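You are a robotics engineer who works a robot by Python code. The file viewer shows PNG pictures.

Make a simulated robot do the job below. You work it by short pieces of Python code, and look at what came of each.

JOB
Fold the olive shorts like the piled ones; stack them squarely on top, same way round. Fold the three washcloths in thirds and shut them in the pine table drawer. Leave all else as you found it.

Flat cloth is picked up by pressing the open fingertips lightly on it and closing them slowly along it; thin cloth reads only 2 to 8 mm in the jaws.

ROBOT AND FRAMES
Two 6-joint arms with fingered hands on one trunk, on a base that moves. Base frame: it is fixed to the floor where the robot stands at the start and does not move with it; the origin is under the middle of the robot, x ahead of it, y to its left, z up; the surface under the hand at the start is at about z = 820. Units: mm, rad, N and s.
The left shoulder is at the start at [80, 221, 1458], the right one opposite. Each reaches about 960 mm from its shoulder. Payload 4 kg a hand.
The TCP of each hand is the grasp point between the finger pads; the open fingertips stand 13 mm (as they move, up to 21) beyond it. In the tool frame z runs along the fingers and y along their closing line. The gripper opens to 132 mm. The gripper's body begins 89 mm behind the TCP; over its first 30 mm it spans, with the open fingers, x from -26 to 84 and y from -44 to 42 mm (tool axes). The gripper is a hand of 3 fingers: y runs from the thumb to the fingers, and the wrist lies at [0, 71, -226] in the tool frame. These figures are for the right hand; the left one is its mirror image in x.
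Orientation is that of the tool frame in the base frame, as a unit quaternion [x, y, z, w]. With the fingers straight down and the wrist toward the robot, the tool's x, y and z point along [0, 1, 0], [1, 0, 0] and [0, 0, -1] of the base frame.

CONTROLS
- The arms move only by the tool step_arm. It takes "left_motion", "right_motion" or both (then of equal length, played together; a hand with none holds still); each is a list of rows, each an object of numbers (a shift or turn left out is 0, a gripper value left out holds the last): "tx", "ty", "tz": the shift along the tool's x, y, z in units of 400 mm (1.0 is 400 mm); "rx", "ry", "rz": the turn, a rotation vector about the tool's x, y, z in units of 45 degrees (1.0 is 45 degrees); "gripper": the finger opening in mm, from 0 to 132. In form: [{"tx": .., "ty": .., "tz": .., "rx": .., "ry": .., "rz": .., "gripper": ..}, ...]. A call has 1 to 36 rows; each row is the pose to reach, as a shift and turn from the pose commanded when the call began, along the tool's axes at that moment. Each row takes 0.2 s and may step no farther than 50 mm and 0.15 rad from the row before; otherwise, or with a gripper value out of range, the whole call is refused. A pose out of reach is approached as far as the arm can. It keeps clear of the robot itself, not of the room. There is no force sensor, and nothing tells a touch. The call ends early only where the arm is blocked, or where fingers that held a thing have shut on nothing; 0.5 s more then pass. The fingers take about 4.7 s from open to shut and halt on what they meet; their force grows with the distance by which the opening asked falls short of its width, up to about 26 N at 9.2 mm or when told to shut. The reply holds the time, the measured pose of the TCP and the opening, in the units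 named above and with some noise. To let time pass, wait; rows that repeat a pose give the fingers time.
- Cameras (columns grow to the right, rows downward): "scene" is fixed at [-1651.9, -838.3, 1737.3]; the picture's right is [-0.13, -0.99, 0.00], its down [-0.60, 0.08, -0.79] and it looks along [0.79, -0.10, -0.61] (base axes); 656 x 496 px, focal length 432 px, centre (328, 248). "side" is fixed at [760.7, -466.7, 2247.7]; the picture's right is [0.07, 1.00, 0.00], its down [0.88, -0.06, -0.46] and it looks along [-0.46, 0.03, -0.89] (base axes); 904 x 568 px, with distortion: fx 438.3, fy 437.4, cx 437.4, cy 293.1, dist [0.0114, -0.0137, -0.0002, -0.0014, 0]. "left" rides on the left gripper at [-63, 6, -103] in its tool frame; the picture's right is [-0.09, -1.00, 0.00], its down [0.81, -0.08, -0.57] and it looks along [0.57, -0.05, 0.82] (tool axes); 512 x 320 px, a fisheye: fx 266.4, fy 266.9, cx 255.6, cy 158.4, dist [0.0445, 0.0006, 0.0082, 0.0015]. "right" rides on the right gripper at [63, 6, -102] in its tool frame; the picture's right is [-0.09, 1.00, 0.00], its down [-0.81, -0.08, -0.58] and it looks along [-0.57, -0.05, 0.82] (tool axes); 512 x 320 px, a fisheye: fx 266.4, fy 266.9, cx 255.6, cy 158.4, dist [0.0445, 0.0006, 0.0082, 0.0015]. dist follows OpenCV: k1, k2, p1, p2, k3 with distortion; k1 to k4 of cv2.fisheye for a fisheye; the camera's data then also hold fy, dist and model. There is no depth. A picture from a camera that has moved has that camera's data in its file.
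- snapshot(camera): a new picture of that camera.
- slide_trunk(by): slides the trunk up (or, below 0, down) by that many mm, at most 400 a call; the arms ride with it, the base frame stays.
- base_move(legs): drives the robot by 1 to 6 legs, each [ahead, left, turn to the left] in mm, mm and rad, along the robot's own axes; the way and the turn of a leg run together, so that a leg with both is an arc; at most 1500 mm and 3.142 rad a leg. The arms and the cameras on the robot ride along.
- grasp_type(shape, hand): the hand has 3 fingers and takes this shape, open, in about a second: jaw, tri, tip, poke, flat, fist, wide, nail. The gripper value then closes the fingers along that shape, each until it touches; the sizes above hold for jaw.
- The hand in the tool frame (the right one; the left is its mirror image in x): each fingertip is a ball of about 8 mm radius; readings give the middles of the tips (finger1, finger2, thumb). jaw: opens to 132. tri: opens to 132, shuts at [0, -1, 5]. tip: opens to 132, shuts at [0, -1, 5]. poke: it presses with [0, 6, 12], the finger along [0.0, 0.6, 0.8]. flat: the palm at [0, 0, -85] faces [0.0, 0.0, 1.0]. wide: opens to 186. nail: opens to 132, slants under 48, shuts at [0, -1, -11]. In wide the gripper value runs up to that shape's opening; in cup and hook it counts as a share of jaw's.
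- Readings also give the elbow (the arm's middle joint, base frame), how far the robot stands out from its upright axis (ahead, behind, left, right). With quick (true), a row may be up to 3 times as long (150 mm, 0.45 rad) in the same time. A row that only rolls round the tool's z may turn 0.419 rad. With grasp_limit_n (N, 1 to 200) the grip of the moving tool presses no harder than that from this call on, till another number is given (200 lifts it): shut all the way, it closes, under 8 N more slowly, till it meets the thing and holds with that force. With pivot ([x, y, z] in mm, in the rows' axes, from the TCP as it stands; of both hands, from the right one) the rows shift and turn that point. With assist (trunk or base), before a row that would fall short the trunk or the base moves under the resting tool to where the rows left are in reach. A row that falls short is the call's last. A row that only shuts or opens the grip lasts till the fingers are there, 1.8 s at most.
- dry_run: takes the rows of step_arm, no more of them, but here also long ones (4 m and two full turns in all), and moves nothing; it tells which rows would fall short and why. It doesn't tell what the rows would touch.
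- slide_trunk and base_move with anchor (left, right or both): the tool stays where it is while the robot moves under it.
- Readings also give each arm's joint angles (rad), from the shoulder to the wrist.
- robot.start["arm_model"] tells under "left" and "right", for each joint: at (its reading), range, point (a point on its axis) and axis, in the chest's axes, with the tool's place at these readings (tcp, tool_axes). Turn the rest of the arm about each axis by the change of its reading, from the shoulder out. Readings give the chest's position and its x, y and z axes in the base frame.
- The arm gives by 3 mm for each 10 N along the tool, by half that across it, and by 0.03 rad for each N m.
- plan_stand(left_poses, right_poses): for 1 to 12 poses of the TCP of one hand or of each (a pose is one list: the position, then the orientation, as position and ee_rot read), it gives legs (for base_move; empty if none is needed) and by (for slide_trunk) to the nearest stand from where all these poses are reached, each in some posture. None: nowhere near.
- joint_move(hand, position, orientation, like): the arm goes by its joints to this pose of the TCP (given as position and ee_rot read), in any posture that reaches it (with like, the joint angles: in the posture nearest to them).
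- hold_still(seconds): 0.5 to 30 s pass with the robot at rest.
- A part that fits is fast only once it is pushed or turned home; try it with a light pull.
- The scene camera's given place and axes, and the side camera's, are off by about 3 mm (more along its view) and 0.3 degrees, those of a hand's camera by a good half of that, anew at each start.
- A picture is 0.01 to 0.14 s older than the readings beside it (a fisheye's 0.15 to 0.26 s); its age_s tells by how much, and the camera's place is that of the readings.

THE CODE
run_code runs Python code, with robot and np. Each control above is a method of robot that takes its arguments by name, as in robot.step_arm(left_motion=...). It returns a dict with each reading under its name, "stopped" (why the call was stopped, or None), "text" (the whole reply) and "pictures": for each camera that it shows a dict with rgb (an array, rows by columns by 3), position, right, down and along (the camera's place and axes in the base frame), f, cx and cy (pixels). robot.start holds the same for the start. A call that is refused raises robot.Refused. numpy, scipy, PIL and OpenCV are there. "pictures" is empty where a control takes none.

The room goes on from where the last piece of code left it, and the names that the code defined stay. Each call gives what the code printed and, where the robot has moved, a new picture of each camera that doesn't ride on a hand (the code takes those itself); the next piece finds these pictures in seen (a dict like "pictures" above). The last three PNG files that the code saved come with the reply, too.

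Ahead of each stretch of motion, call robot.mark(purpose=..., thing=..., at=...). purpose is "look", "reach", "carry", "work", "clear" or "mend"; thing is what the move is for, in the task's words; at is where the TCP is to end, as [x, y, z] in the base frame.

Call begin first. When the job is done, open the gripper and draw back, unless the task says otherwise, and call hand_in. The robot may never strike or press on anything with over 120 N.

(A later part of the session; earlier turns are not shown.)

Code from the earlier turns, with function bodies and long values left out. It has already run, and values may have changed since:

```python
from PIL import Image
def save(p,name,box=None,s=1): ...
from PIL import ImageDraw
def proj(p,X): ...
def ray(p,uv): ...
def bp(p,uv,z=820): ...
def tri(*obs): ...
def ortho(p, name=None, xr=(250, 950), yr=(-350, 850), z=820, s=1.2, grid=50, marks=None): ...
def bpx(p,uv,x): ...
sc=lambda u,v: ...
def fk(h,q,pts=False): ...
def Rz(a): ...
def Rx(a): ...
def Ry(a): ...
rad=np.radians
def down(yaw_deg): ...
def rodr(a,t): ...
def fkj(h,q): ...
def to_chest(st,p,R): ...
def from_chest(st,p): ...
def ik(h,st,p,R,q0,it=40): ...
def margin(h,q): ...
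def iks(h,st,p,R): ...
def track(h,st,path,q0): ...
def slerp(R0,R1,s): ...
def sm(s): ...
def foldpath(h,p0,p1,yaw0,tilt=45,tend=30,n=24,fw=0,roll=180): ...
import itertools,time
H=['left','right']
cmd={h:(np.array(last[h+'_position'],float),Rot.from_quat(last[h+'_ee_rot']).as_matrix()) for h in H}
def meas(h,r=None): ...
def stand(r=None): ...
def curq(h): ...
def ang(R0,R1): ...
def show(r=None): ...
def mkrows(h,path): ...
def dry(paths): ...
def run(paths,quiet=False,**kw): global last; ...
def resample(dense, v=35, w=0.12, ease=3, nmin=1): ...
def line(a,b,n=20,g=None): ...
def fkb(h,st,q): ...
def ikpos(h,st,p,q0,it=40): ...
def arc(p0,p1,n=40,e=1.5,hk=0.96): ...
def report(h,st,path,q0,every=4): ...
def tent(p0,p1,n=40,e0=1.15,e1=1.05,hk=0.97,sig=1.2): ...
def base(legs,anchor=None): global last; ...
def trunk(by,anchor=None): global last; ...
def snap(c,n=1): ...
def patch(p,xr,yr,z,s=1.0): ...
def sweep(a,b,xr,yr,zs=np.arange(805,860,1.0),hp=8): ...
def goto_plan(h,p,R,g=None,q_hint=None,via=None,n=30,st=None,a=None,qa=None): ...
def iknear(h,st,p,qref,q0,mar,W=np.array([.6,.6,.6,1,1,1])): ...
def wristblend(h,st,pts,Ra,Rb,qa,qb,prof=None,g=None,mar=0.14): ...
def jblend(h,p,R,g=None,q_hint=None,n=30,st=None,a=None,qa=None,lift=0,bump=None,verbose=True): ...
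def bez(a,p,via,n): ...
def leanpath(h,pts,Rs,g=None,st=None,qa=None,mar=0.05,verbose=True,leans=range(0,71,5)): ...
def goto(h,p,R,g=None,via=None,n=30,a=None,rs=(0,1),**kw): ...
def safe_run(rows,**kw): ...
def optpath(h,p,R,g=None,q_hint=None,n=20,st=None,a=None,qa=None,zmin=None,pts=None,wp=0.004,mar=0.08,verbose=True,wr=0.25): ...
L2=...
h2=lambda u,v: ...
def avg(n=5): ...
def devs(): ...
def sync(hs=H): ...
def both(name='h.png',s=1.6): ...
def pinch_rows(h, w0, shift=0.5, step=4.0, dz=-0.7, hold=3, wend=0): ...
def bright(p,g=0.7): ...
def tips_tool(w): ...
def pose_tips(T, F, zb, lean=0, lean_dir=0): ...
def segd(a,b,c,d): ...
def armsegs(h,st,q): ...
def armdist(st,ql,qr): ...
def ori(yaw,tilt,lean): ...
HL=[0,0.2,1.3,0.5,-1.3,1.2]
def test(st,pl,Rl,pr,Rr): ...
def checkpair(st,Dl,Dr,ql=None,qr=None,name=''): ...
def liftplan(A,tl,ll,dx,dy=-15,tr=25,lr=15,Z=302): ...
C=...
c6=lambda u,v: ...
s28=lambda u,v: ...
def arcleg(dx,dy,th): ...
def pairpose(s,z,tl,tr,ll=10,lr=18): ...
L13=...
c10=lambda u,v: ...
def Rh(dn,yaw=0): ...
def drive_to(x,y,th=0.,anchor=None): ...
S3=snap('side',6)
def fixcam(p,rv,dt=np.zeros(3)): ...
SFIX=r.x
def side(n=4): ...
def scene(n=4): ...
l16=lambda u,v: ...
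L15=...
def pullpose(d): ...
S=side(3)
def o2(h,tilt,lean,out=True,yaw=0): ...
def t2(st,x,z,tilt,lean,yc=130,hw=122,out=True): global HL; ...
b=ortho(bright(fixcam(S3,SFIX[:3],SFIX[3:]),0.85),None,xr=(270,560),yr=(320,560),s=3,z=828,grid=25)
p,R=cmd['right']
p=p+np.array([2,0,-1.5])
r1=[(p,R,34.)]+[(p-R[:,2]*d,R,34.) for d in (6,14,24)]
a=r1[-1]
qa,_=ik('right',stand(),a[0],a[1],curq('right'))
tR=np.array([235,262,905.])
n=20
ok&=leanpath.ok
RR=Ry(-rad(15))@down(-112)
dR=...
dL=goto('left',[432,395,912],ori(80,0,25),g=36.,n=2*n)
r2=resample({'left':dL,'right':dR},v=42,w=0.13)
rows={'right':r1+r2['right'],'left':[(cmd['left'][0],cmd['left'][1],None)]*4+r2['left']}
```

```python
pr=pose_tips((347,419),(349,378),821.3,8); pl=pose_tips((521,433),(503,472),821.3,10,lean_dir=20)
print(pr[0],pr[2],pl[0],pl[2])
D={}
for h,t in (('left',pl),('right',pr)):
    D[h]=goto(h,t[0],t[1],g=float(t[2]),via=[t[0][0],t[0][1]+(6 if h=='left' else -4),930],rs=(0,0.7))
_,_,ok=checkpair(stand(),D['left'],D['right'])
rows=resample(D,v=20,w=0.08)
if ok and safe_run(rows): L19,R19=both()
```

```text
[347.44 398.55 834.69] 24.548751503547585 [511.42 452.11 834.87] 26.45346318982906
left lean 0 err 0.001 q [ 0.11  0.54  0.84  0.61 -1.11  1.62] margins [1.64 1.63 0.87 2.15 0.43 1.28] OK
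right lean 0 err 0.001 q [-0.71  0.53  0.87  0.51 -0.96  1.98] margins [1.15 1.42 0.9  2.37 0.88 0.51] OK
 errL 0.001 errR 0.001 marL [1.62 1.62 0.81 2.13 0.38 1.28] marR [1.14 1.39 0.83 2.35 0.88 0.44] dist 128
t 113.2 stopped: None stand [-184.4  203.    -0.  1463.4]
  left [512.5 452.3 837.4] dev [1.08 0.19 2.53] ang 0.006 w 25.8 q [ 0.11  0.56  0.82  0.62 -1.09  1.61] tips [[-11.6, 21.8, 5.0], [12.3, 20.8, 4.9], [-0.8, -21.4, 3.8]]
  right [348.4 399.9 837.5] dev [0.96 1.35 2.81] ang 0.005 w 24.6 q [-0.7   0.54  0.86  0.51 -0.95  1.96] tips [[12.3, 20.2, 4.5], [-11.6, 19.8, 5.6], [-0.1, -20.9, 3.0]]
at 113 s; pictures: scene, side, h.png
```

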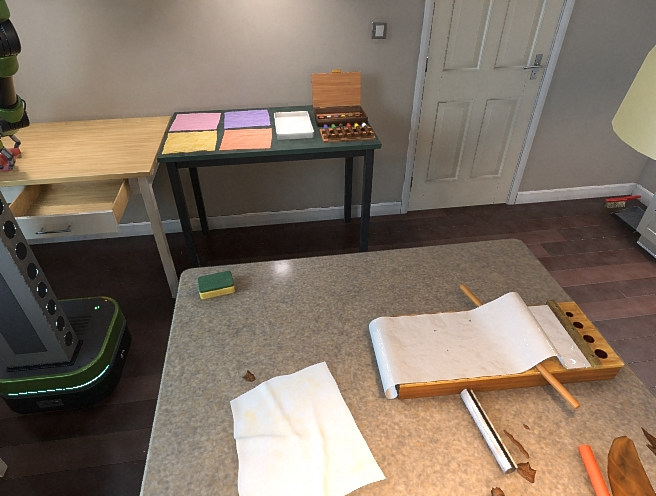

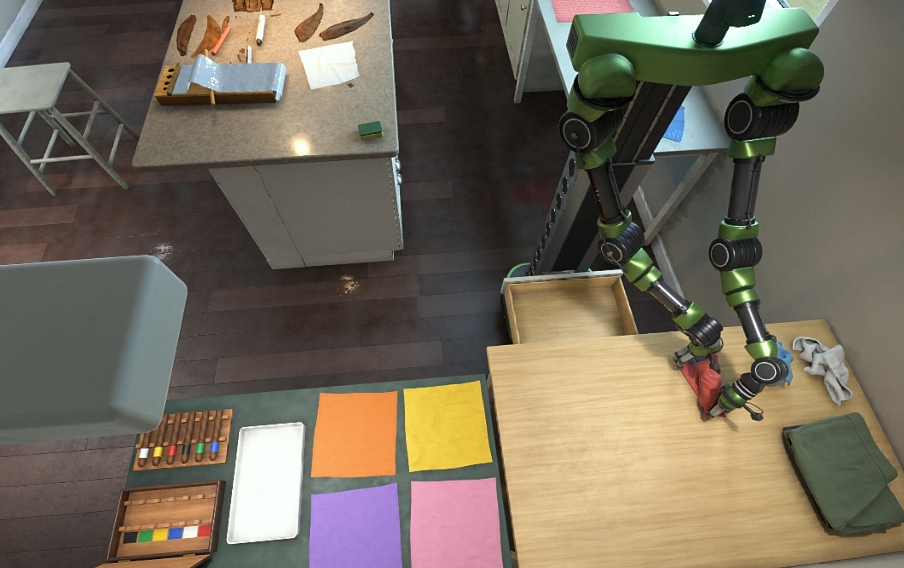

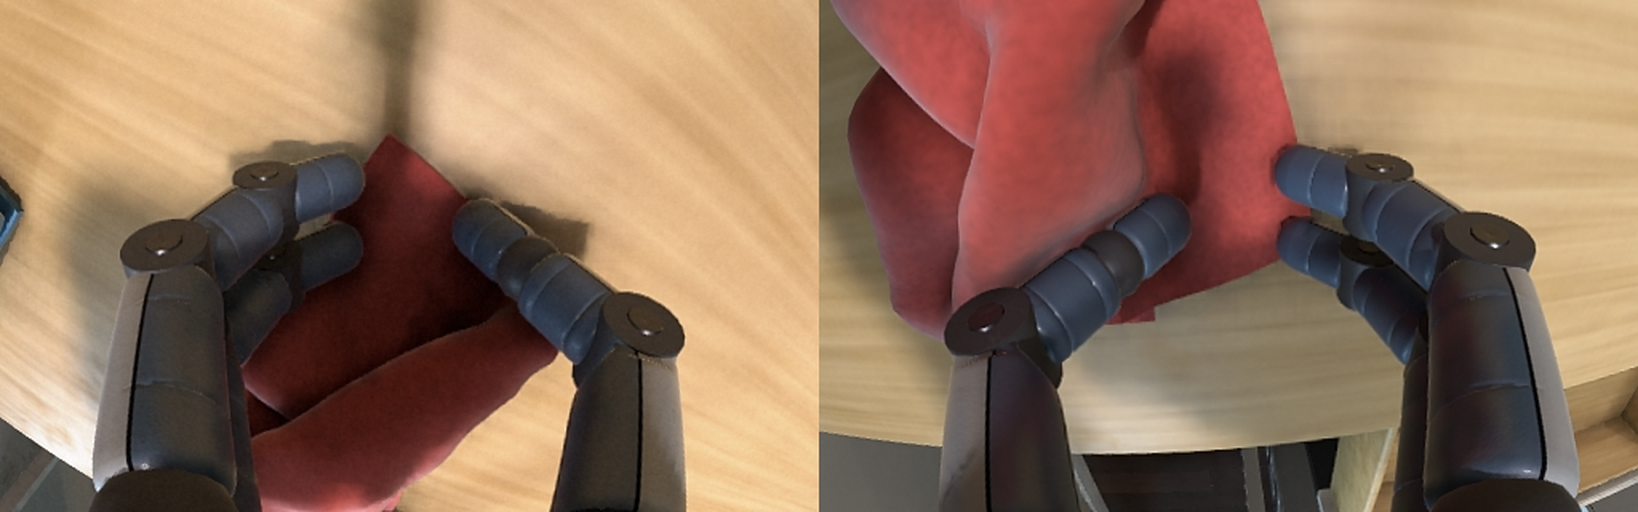

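```python
run({'left':pinch_rows('left',26,shift=0,dz=0,step=4),'right':pinch_rows('right',25,shift=-0.4,dz=0,step=4)})
L19,R19=both()
```

```text
t 115.8 stopped: None stand [-184.4  203.    -0.  1463.2]
  left [511.5 452.7 835.7] dev [0.08 0.59 0.83] ang 0.002 w 6.7 q [ 0.11  0.56  0.82  0.61 -1.09  1.61] tips [[-12.3, 5.6, 1.8], [11.8, 6.5, 2.5], [0.3, -2.5, -1.3]]
  right [348.1 407.1 835.4] dev [1.05 0.58 1.26] ang 0.002 w 8.1 q [-0.72  0.56  0.82  0.51 -0.94  1.97] tips [[11.4, 6.0, 2.5], [-12.0, 8.0, 2.6], [0.6, -5.1, 0.0]]
at 116 s; pictures: scene, side, h.png
```

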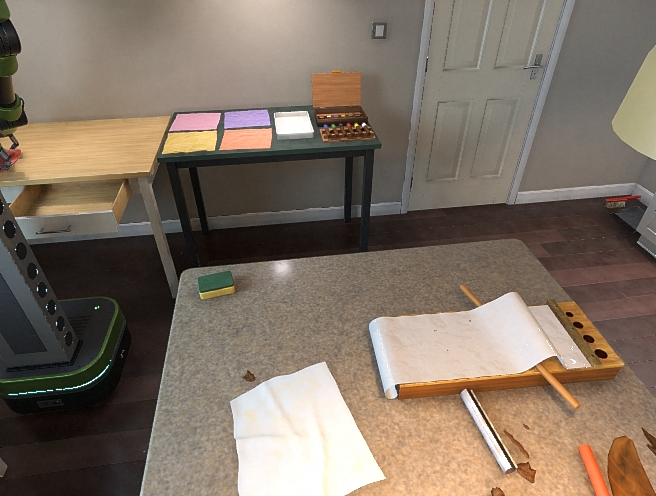

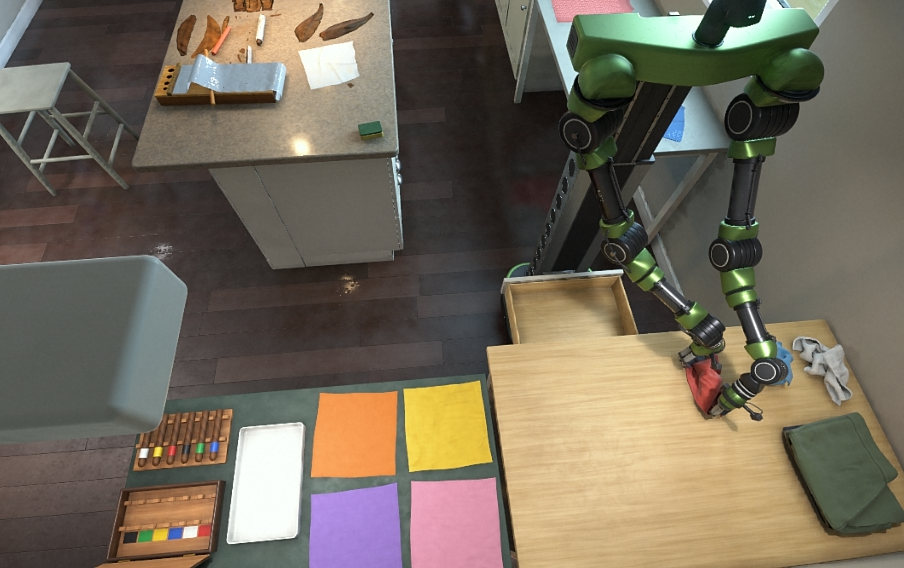

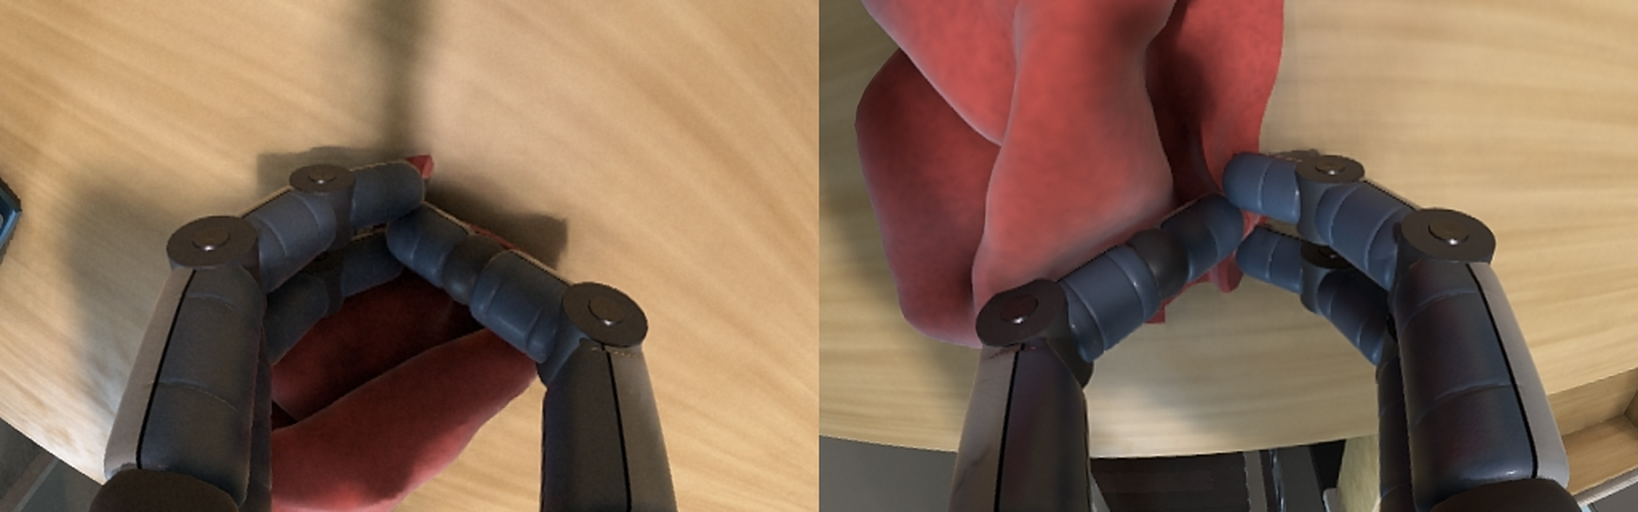

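```python
def pairmove(tl,tr,Rl,Rr,via=None,n=36,rot=(0.15,1.0),ors=(0.05,1.0),sep=(0.1,1.0),turn=None):
    a,b=cmd['left'][0],cmd['right'][0]; tl=np.array(tl,float); tr=np.array(tr,float)
    M=bez((a+b)/2,(tl+tr)/2,via,n); v0=(a-b)/2; v1=(tl-tr)/2
    a0=np.arctan2(v0[1],v0[0]); a1=np.arctan2(v1[1],v1[0]); da=(a1-a0+np.pi)%(2*np.pi)-np.pi if turn is None else turn
    D={h:[] for h in H}; f=lambda s,r:sm((s-r[0])/(r[1]-r[0]))
    for s,m in zip(np.linspace(0,1,n+1),M):
        an=a0+da*f(s,rot); r=np.hypot(*v0[:2])+(np.hypot(*v1[:2])-np.hypot(*v0[:2]))*f(s,sep)
        v=np.array([r*np.cos(an),r*np.sin(an),v0[2]+(v1[2]-v0[2])*sm(s)]); u=np.clip((s-ors[0])/(ors[1]-ors[0]),0,1)
        D['left'].append((m+v,slerp(cmd['left'][1],Rl,u),None)); D['right'].append((m-v,slerp(cmd['right'][1],Rr,u),None))
    return D
def views(name='s.png',box=(470,230,800,480),s=3.3):
    global S,C,Lc,Rc
    S=side(3); C=scene(3); Lc=snap('left',2); Rc=snap('right',2)
    a=np.array(Image.fromarray(bright(S,.85)['rgb']).crop(box).resize((int((box[2]-box[0])*s),int((box[3]-box[1])*s)),Image.LANCZOS))
    b=Image.fromarray(bright(C,.85)['rgb']).crop((0,60,150,240)); k=a.shape[0]/b.height; b=np.array(b.resize((int(b.width*k),a.shape[0]),Image.LANCZOS))
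    Image.fromarray(np.hstack([a,b])).save(name); save(np.hstack([bright(Lc,.85)['rgb'],bright(Rc,.85)['rgb']]),'h.png',None,1.6)
D=pairmove([335,245,1125],[335,40,1125],o2('left',25,42),o2('right',25,42),via=[425,380,1110],rot=(0.05,0.85))
_,_,ok=checkpair(stand(),D['left'],D['right'])
rows=resample(D,v=32,w=0.1); print(len(rows['left']))
robot.mark(purpose='work',thing='red washcloth',at=[335,40,1125])
if ok and safe_run(rows): views()
```

```text
errL 0.001 errR 0.000 marL [1.68 1.1  0.32 1.76 0.35 1.31] marR [1.14 1.14 0.37 1.55 0.25 0.95] dist 119
18
STOPPED clock: 119.7
left_position: [358.0, 301.1, 1116.4]
left_ee_rot: [0.035, 0.933, -0.167, 0.317]
left_width: 0.0
left_shape: jaw
left_fingertips: [[-11.9, 3.4, 4.8], [12.1, 4.8, 4.8], [-0.2, -3.3, 2.0]]
left_joint angles: [0.059, 0.028, 0.0, 2.187, 1.075, -1.574, 1.564]
left_elbow: [-58.0, 426.0, 1090.0]
right_position: [356.8, 98.7, 1116.0]
right_ee_rot: [0.932, 0.071, 0.312, -0.173]
right_width: 7.0
right_shape: jaw
right_fingertips: [[11.4, 6.0, 2.5], [-12.0, 8.0, 2.6], [0.6, -5.1, 0.0]]
right_joint angles: [0.086, 0.052, 0.0, 2.161, 1.122, -1.649, 1.517]
right_elbow: [-49.0, -23.0, 1091.0]
left joints allow a turn about the tool's z of: [0.698, -1.222]
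right joints allow a turn about the tool's z of: [1.396, -0.524]
trunk travel left (down, up): [-716.0, 124.0]
robot x, y, heading: [-184.4, 203.0, -0.004]
stands out: [570.0, 290.0, 300.0, 300.0]
chest position: [-184.1, 201.9, 1463.2]
chest axes: [[1.0, -0.0007, -0.0016], [0.0007, 1.0, 0.0004], [0.0016, -0.0004, 1.0]]
stopped in row 16 (left hand): the held thing left the tool; the commanded pose is now the measured one
at 120 s; pictures: scene, side
```

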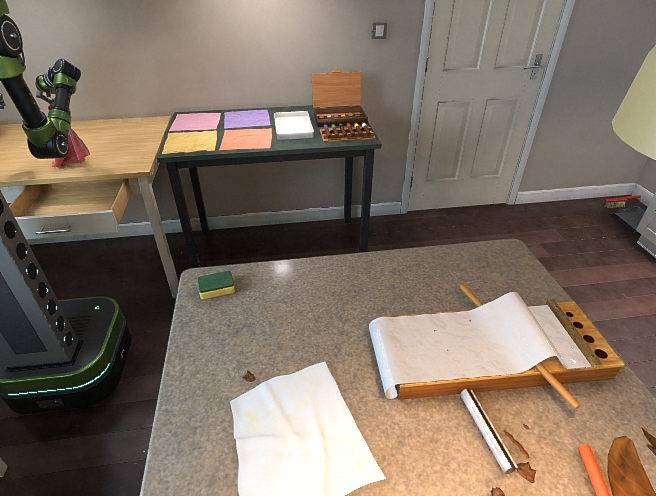

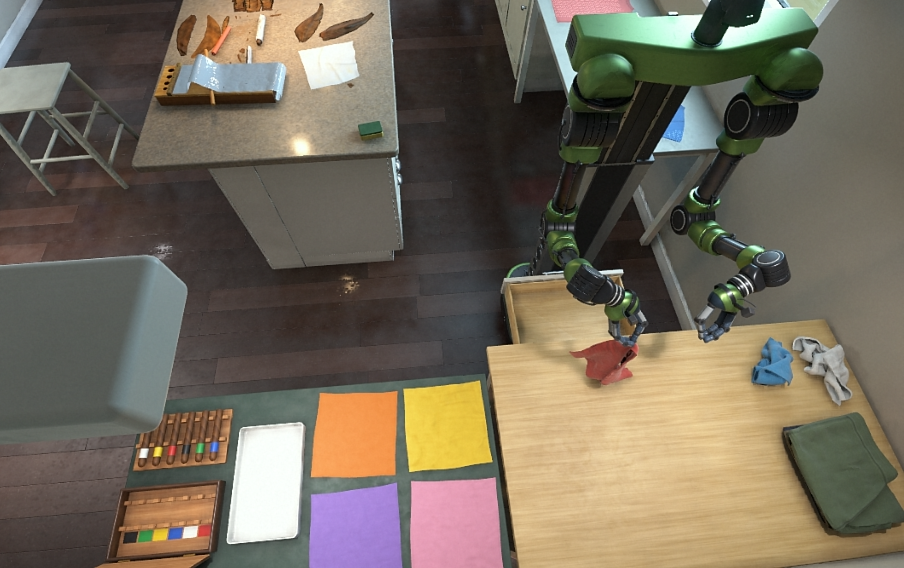

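```python
show()
S=side(5); C=scene(5); Lc=snap('left',3); Rc=snap('right',3)
save(bright(S,.85),'s.png',(555,305,675,400),9); save(bright(C,.85),'c.png',(20,50,110,180),8)
save(np.hstack([bright(Lc,.85)['rgb'],bright(Rc,.85)['rgb']]),'h.png',None,1.6)
```

```text
t 119.7 stopped: stopped in row 16 (left hand): the held thing left the tool; the commanded pose is now the measured one stand [-184.4  203.    -0.  1463.2]
  left [ 358.   301.1 1116.4] dev [0. 0. 0.] ang 0.0 w 0.0 q [ 0.06  0.03  2.19  1.07 -1.57  1.56] tips [[-11.9, 3.4, 4.8], [12.1, 4.8, 4.8], [-0.2, -3.3, 2.0]]
  right [ 356.8   98.7 1116. ] dev [0. 0. 0.] ang 0.0 w 7.0 q [ 0.09  0.05  2.16  1.12 -1.65  1.52] tips [[11.4, 6.0, 2.5], [-12.0, 8.0, 2.6], [0.6, -5.1, 0.0]]
at 122 s; pictures: s.png, c.png, h.png
```

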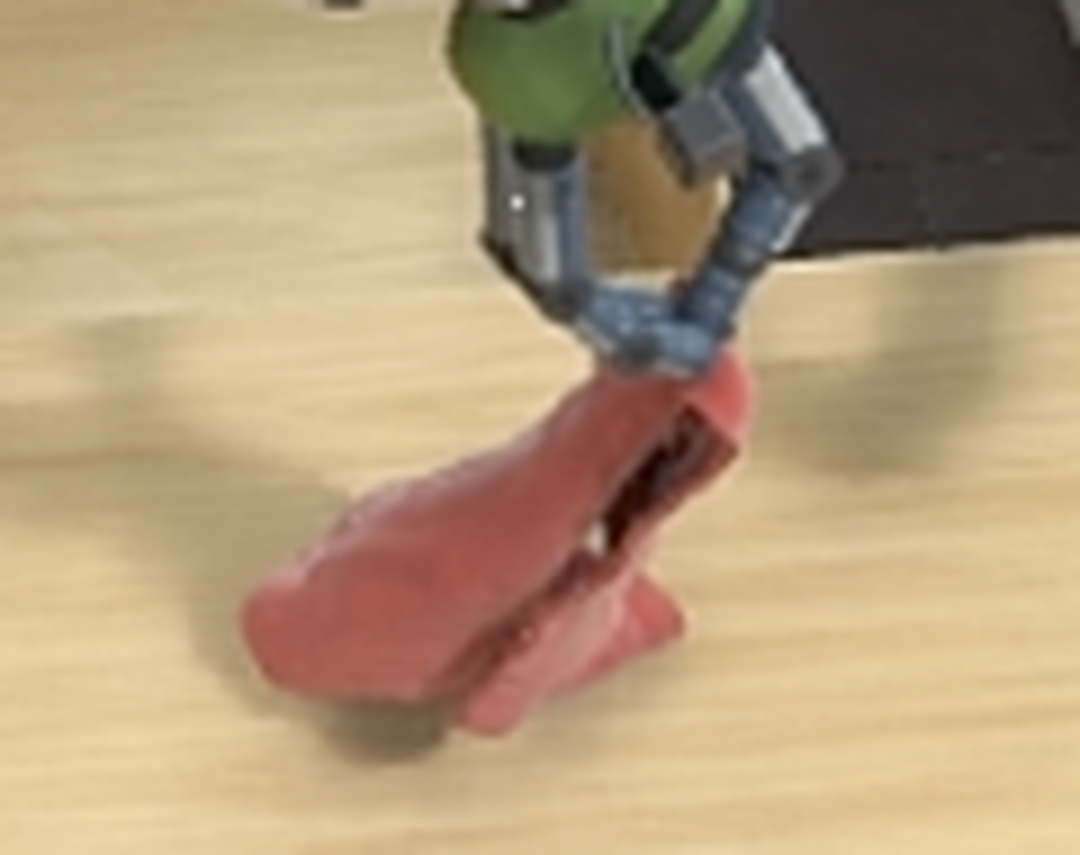

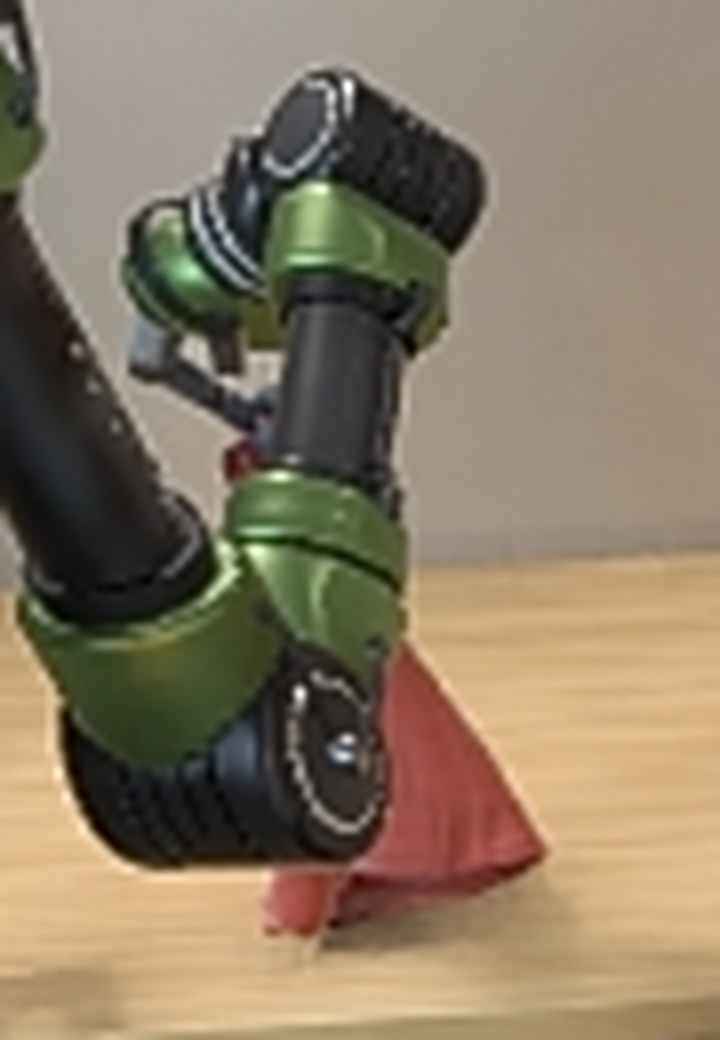

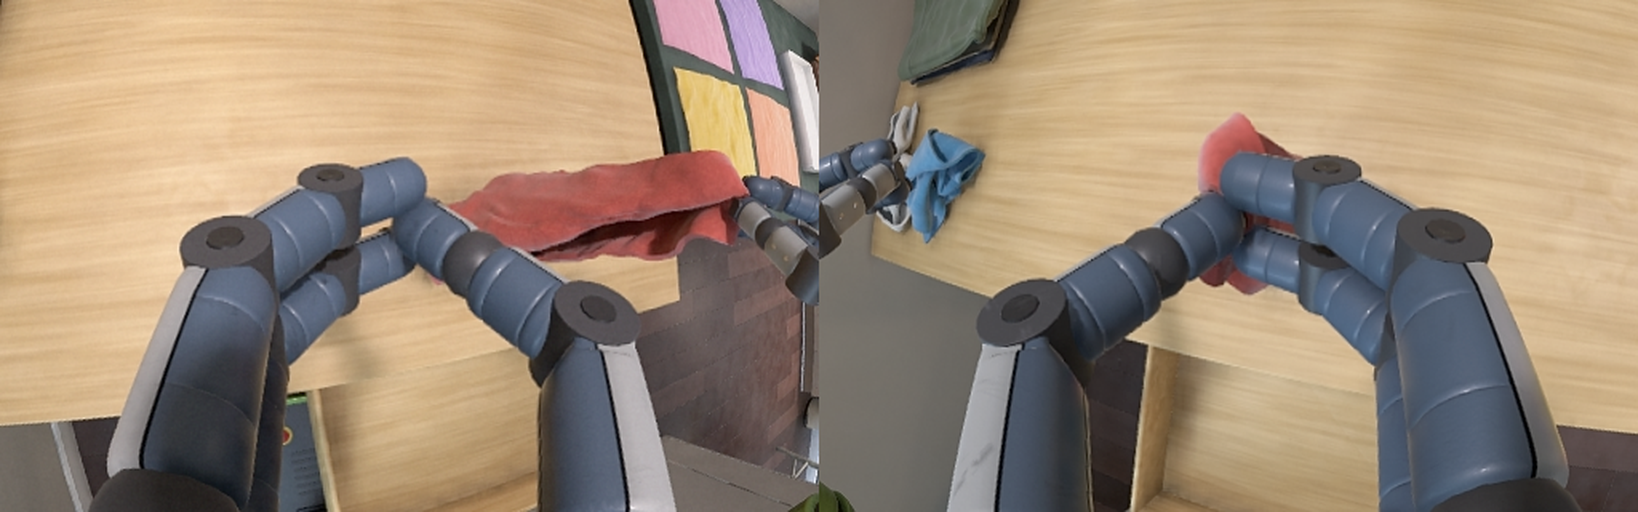

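```python
def frame(z,y):
    z=np.array(z,float); z/=np.linalg.norm(z); y=np.array(y,float); y-=z*(y@z); y/=np.linalg.norm(y); return np.stack([np.cross(y,z),y,z],1)
def hframe(head,dn,sg=1):
    # tool pointing along heading head, dn degrees below level, jaws closing level; sg=1: fingers on the left of the heading
    c,s=np.cos(rad(head)),np.sin(rad(head))
    return frame([c*np.cos(rad(dn)),s*np.cos(rad(dn)),-np.sin(rad(dn))],[-s*sg,c*sg,0])
tRp=np.array([405,70,1222.]); RRp=o2('right',22,62)
tLp=np.array([335,190,1015.]); RLp=hframe(-58,18)
D={'right':goto('right',tRp,RRp),'left':goto('left',tLp,RLp,g=70.,via=[335,270,1030])}
_,_,ok=checkpair(stand(),D['left'],D['right'])
rows=resample(D,v=25,w=0.09,ease=4,nmin=13)
robot.mark(purpose='mend',thing='red washcloth',at=tLp.tolist())
def airviews():
    global S,C,Lc,Rc
    S=side(5); C=scene(5); Lc=snap('left',4); Rc=snap('right',2)
    c=(cmd['right'][0]+np.array([0,0,-220])); u,v=proj(S,c)[0]; u2,v2=proj(C,c)[0]
    airviews.sb=(int(u)-65,int(v)-55); airviews.cb=(int(u2)-40,int(v2)-55)
    a=Image.fromarray(bright(S,.85)['rgb']).crop((int(u)-65,int(v)-55,int(u)+65,int(v)+55)).resize((130*7,110*7),Image.LANCZOS)
    b=Image.fromarray(bright(C,.85)['rgb']).crop((int(u2)-40,int(v2)-55,int(u2)+40,int(v2)+55)).resize((80*7,110*7),Image.LANCZOS)
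    Image.fromarray(np.hstack([a,b])).save('s.png'); save(bright(Lc,.85),'l.png',None,2.5); save(bright(Rc,.85),'r.png',None,1.6)
sv=lambda u,v:(airviews.sb[0]+u/7-.43,airviews.sb[1]+v/7-.43)
cv_=lambda u,v:(airviews.cb[0]+(u-910)/7-.43,airviews.cb[1]+v/7-.43)
l25=lambda u,v:(u/2.5-.3,v/2.5-.3)
if ok and safe_run(rows):
    time.sleep(1.5); airviews()
```

```text
right lean 0 err 0.000 q [ 0.17  0.12  2.24  1.23 -1.55  1.26] margins [1.7  1.2  0.33 1.64 0.36 1.5 ] OK
left lean 0 err 0.001 q [-0.03 -0.    1.68  1.35 -1.72  0.28] margins [1.79 1.06 0.4  1.52 0.3  1.59] OK
 errL 0.001 errR 0.000 marL [1.79 1.06 0.36 1.52 0.29 1.43] marR [1.7  1.2  0.33 1.63 0.35 1.48] dist 201
t 126.6 stopped: None stand [-184.4  203.    -0.  1463.2]
  left [ 334.9  191.3 1014.2] dev [-0.1  1.3 -0.8] ang 0.005 w 69.7 q [-0.03  0.01  1.66  1.35 -1.72  0.27] tips [[-12.7, 42.7, 5.2], [12.0, 42.5, 5.5], [-0.2, -44.1, 3.9]]
  right [ 404.6   71.4 1221.9] dev [-0.4  1.4 -0.1] ang 0.003 w 6.7 q [ 0.17  0.12  2.23  1.23 -1.54  1.25] tips [[11.4, 6.0, 2.5], [-12.0, 8.0, 2.6], [-0.3, -5.0, -0.7]]
at 129 s; pictures: scene, side, s.png, l.png, r.png
```

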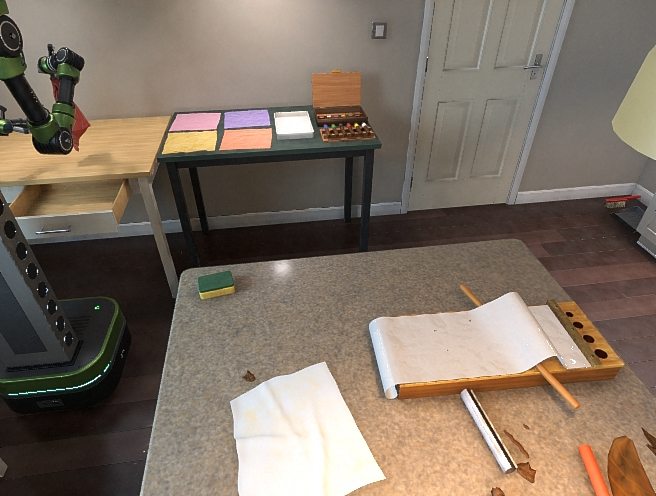

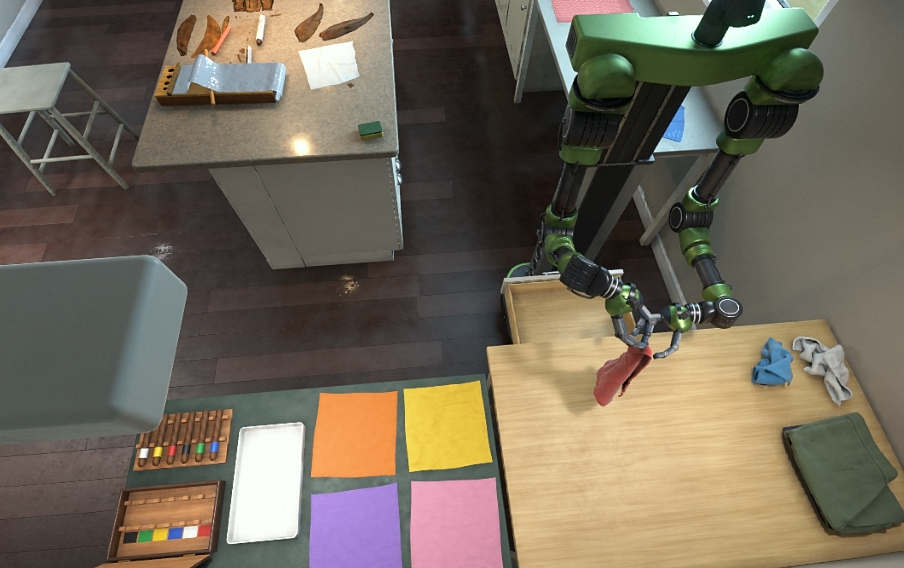

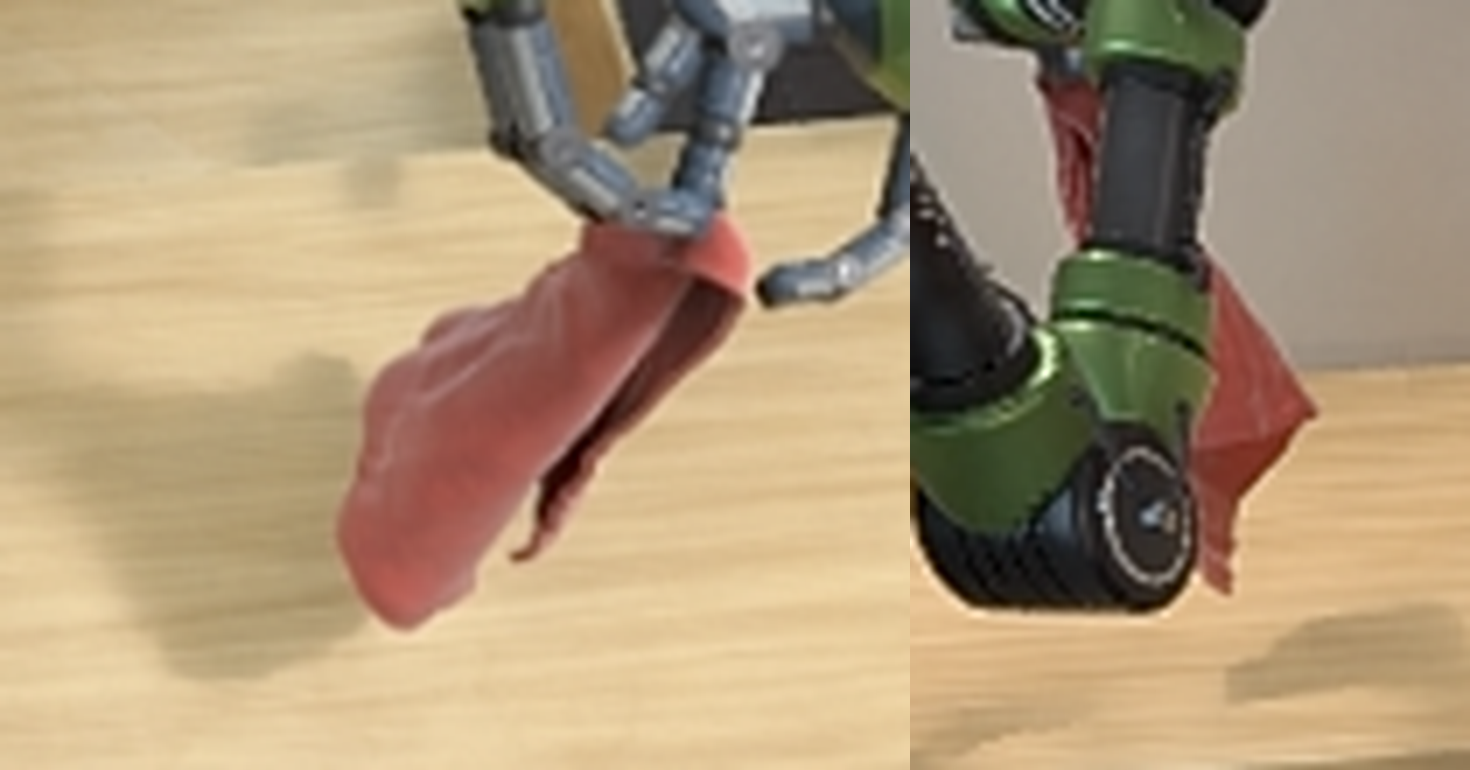

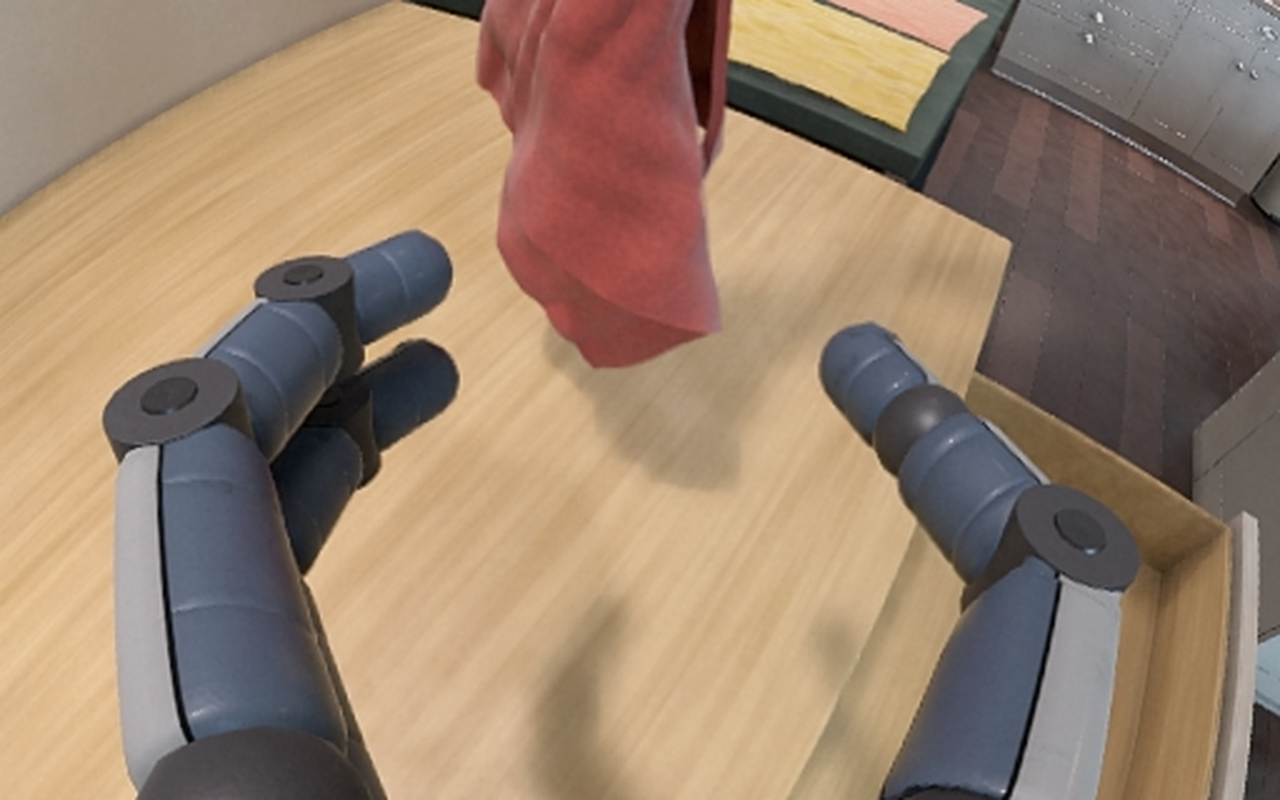

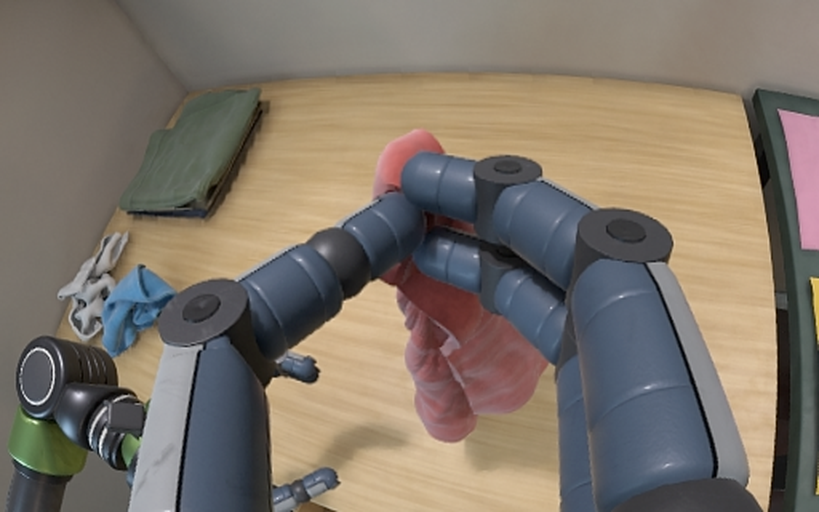

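```python
def epi(src,uv,views_,zs,name='e.png',size=560,half=None):
    pts=[bp(src,uv,z) for z in zs]; tiles=[]
    for p in views_:
        q=proj(p,pts); c=np.nanmean(q,0); hf=half or max(45,int(np.nanmax(np.abs(q-c))*1.4)); k=size/(2*hf)
        x0,y0=int(c[0]-hf),int(c[1]-hf)
        I=Image.fromarray(bright(p,.8)['rgb']).crop((x0,y0,x0+2*hf,y0+2*hf)).resize((size,size),Image.LANCZOS); Dr=ImageDraw.Draw(I)
        for z,w in zip(zs,q):
            u,v=(w[0]-x0+.5)*k,(w[1]-y0+.5)*k; Dr.ellipse([u-2,v-2,u+2,v+2],fill=(0,255,255)); Dr.text((u+4,v),str(z),fill=(0,0,0))
        tiles.append(np.array(I))
    Image.fromarray(np.hstack(tiles)).save(name); print([p.round().tolist() for p in pts])
epi(Lc,l25(720,328),[Rc,S,C],range(880,1021,20))
epi(Lc,l25(597,365),[Rc,S,C],range(830,950,20),name='e2.png')
save(bright(Rc,.8),'r.png',(220,130,380,300),5); save(bright(Lc,.8),'l.png',(170,0,320,160),6)
```

```text
[[370.0, 50.0, 880.0], [363.0, 69.0, 900.0], [357.0, 87.0, 920.0], [351.0, 106.0, 940.0], [345.0, 124.0, 960.0], [338.0, 143.0, 980.0], [332.0, 162.0, 1000.0], [326.0, 180.0, 1020.0]]
[[425.0, 70.0, 830.0], [416.0, 84.0, 850.0], [407.0, 97.0, 870.0], [398.0, 111.0, 890.0], [388.0, 125.0, 910.0], [379.0, 139.0, 930.0]]
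at 129 s; pictures: e2.png, r.png, l.png
```

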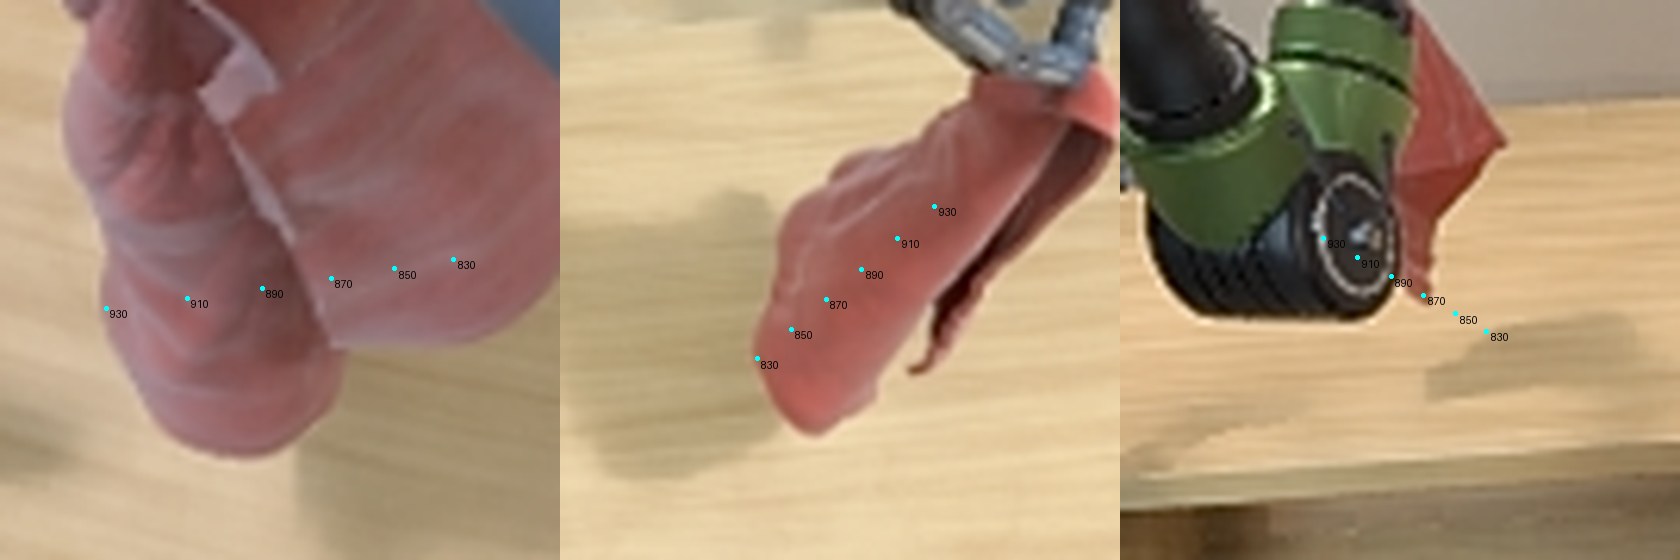

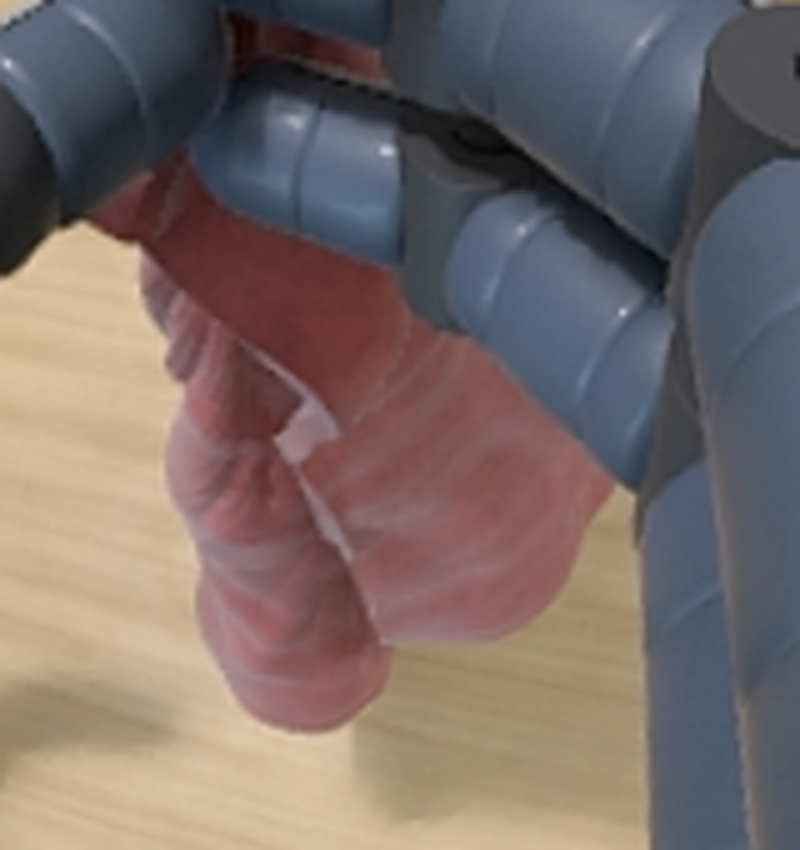

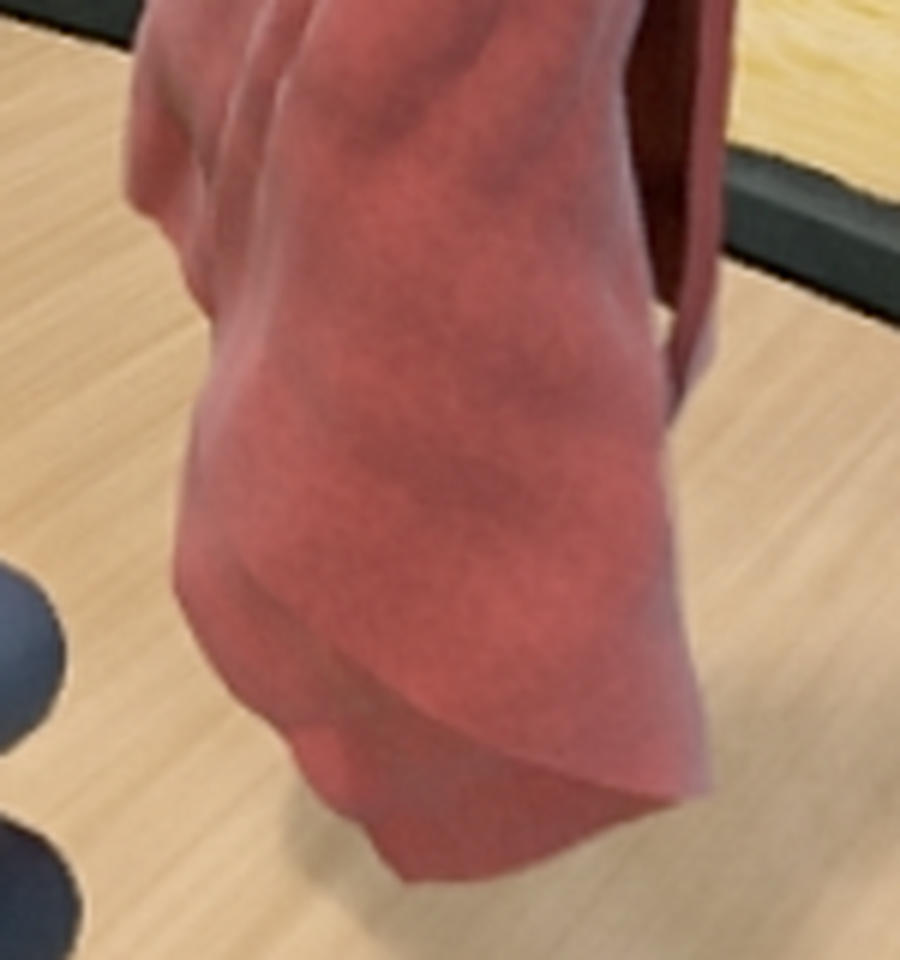

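```python
epi(S,sv(512,557),[Lc,Rc],range(900,1021,20),name='e.png',size=700)
epi(Rc,(220+385/5-.4,130+643/5-.4),[Lc,S],range(900,1021,20),name='e2.png',size=700)
```

```text
[[453.0, 118.0, 900.0], [458.0, 109.0, 920.0], [462.0, 100.0, 940.0], [467.0, 92.0, 960.0], [471.0, 83.0, 980.0], [476.0, 74.0, 1000.0], [480.0, 66.0, 1020.0]]
[[387.0, 87.0, 900.0], [385.0, 84.0, 920.0], [383.0, 82.0, 940.0], [382.0, 79.0, 960.0], [380.0, 76.0, 980.0], [378.0, 73.0, 1000.0], [377.0, 70.0, 1020.0]]
at 129 s; pictures: e.png, e2.png
```

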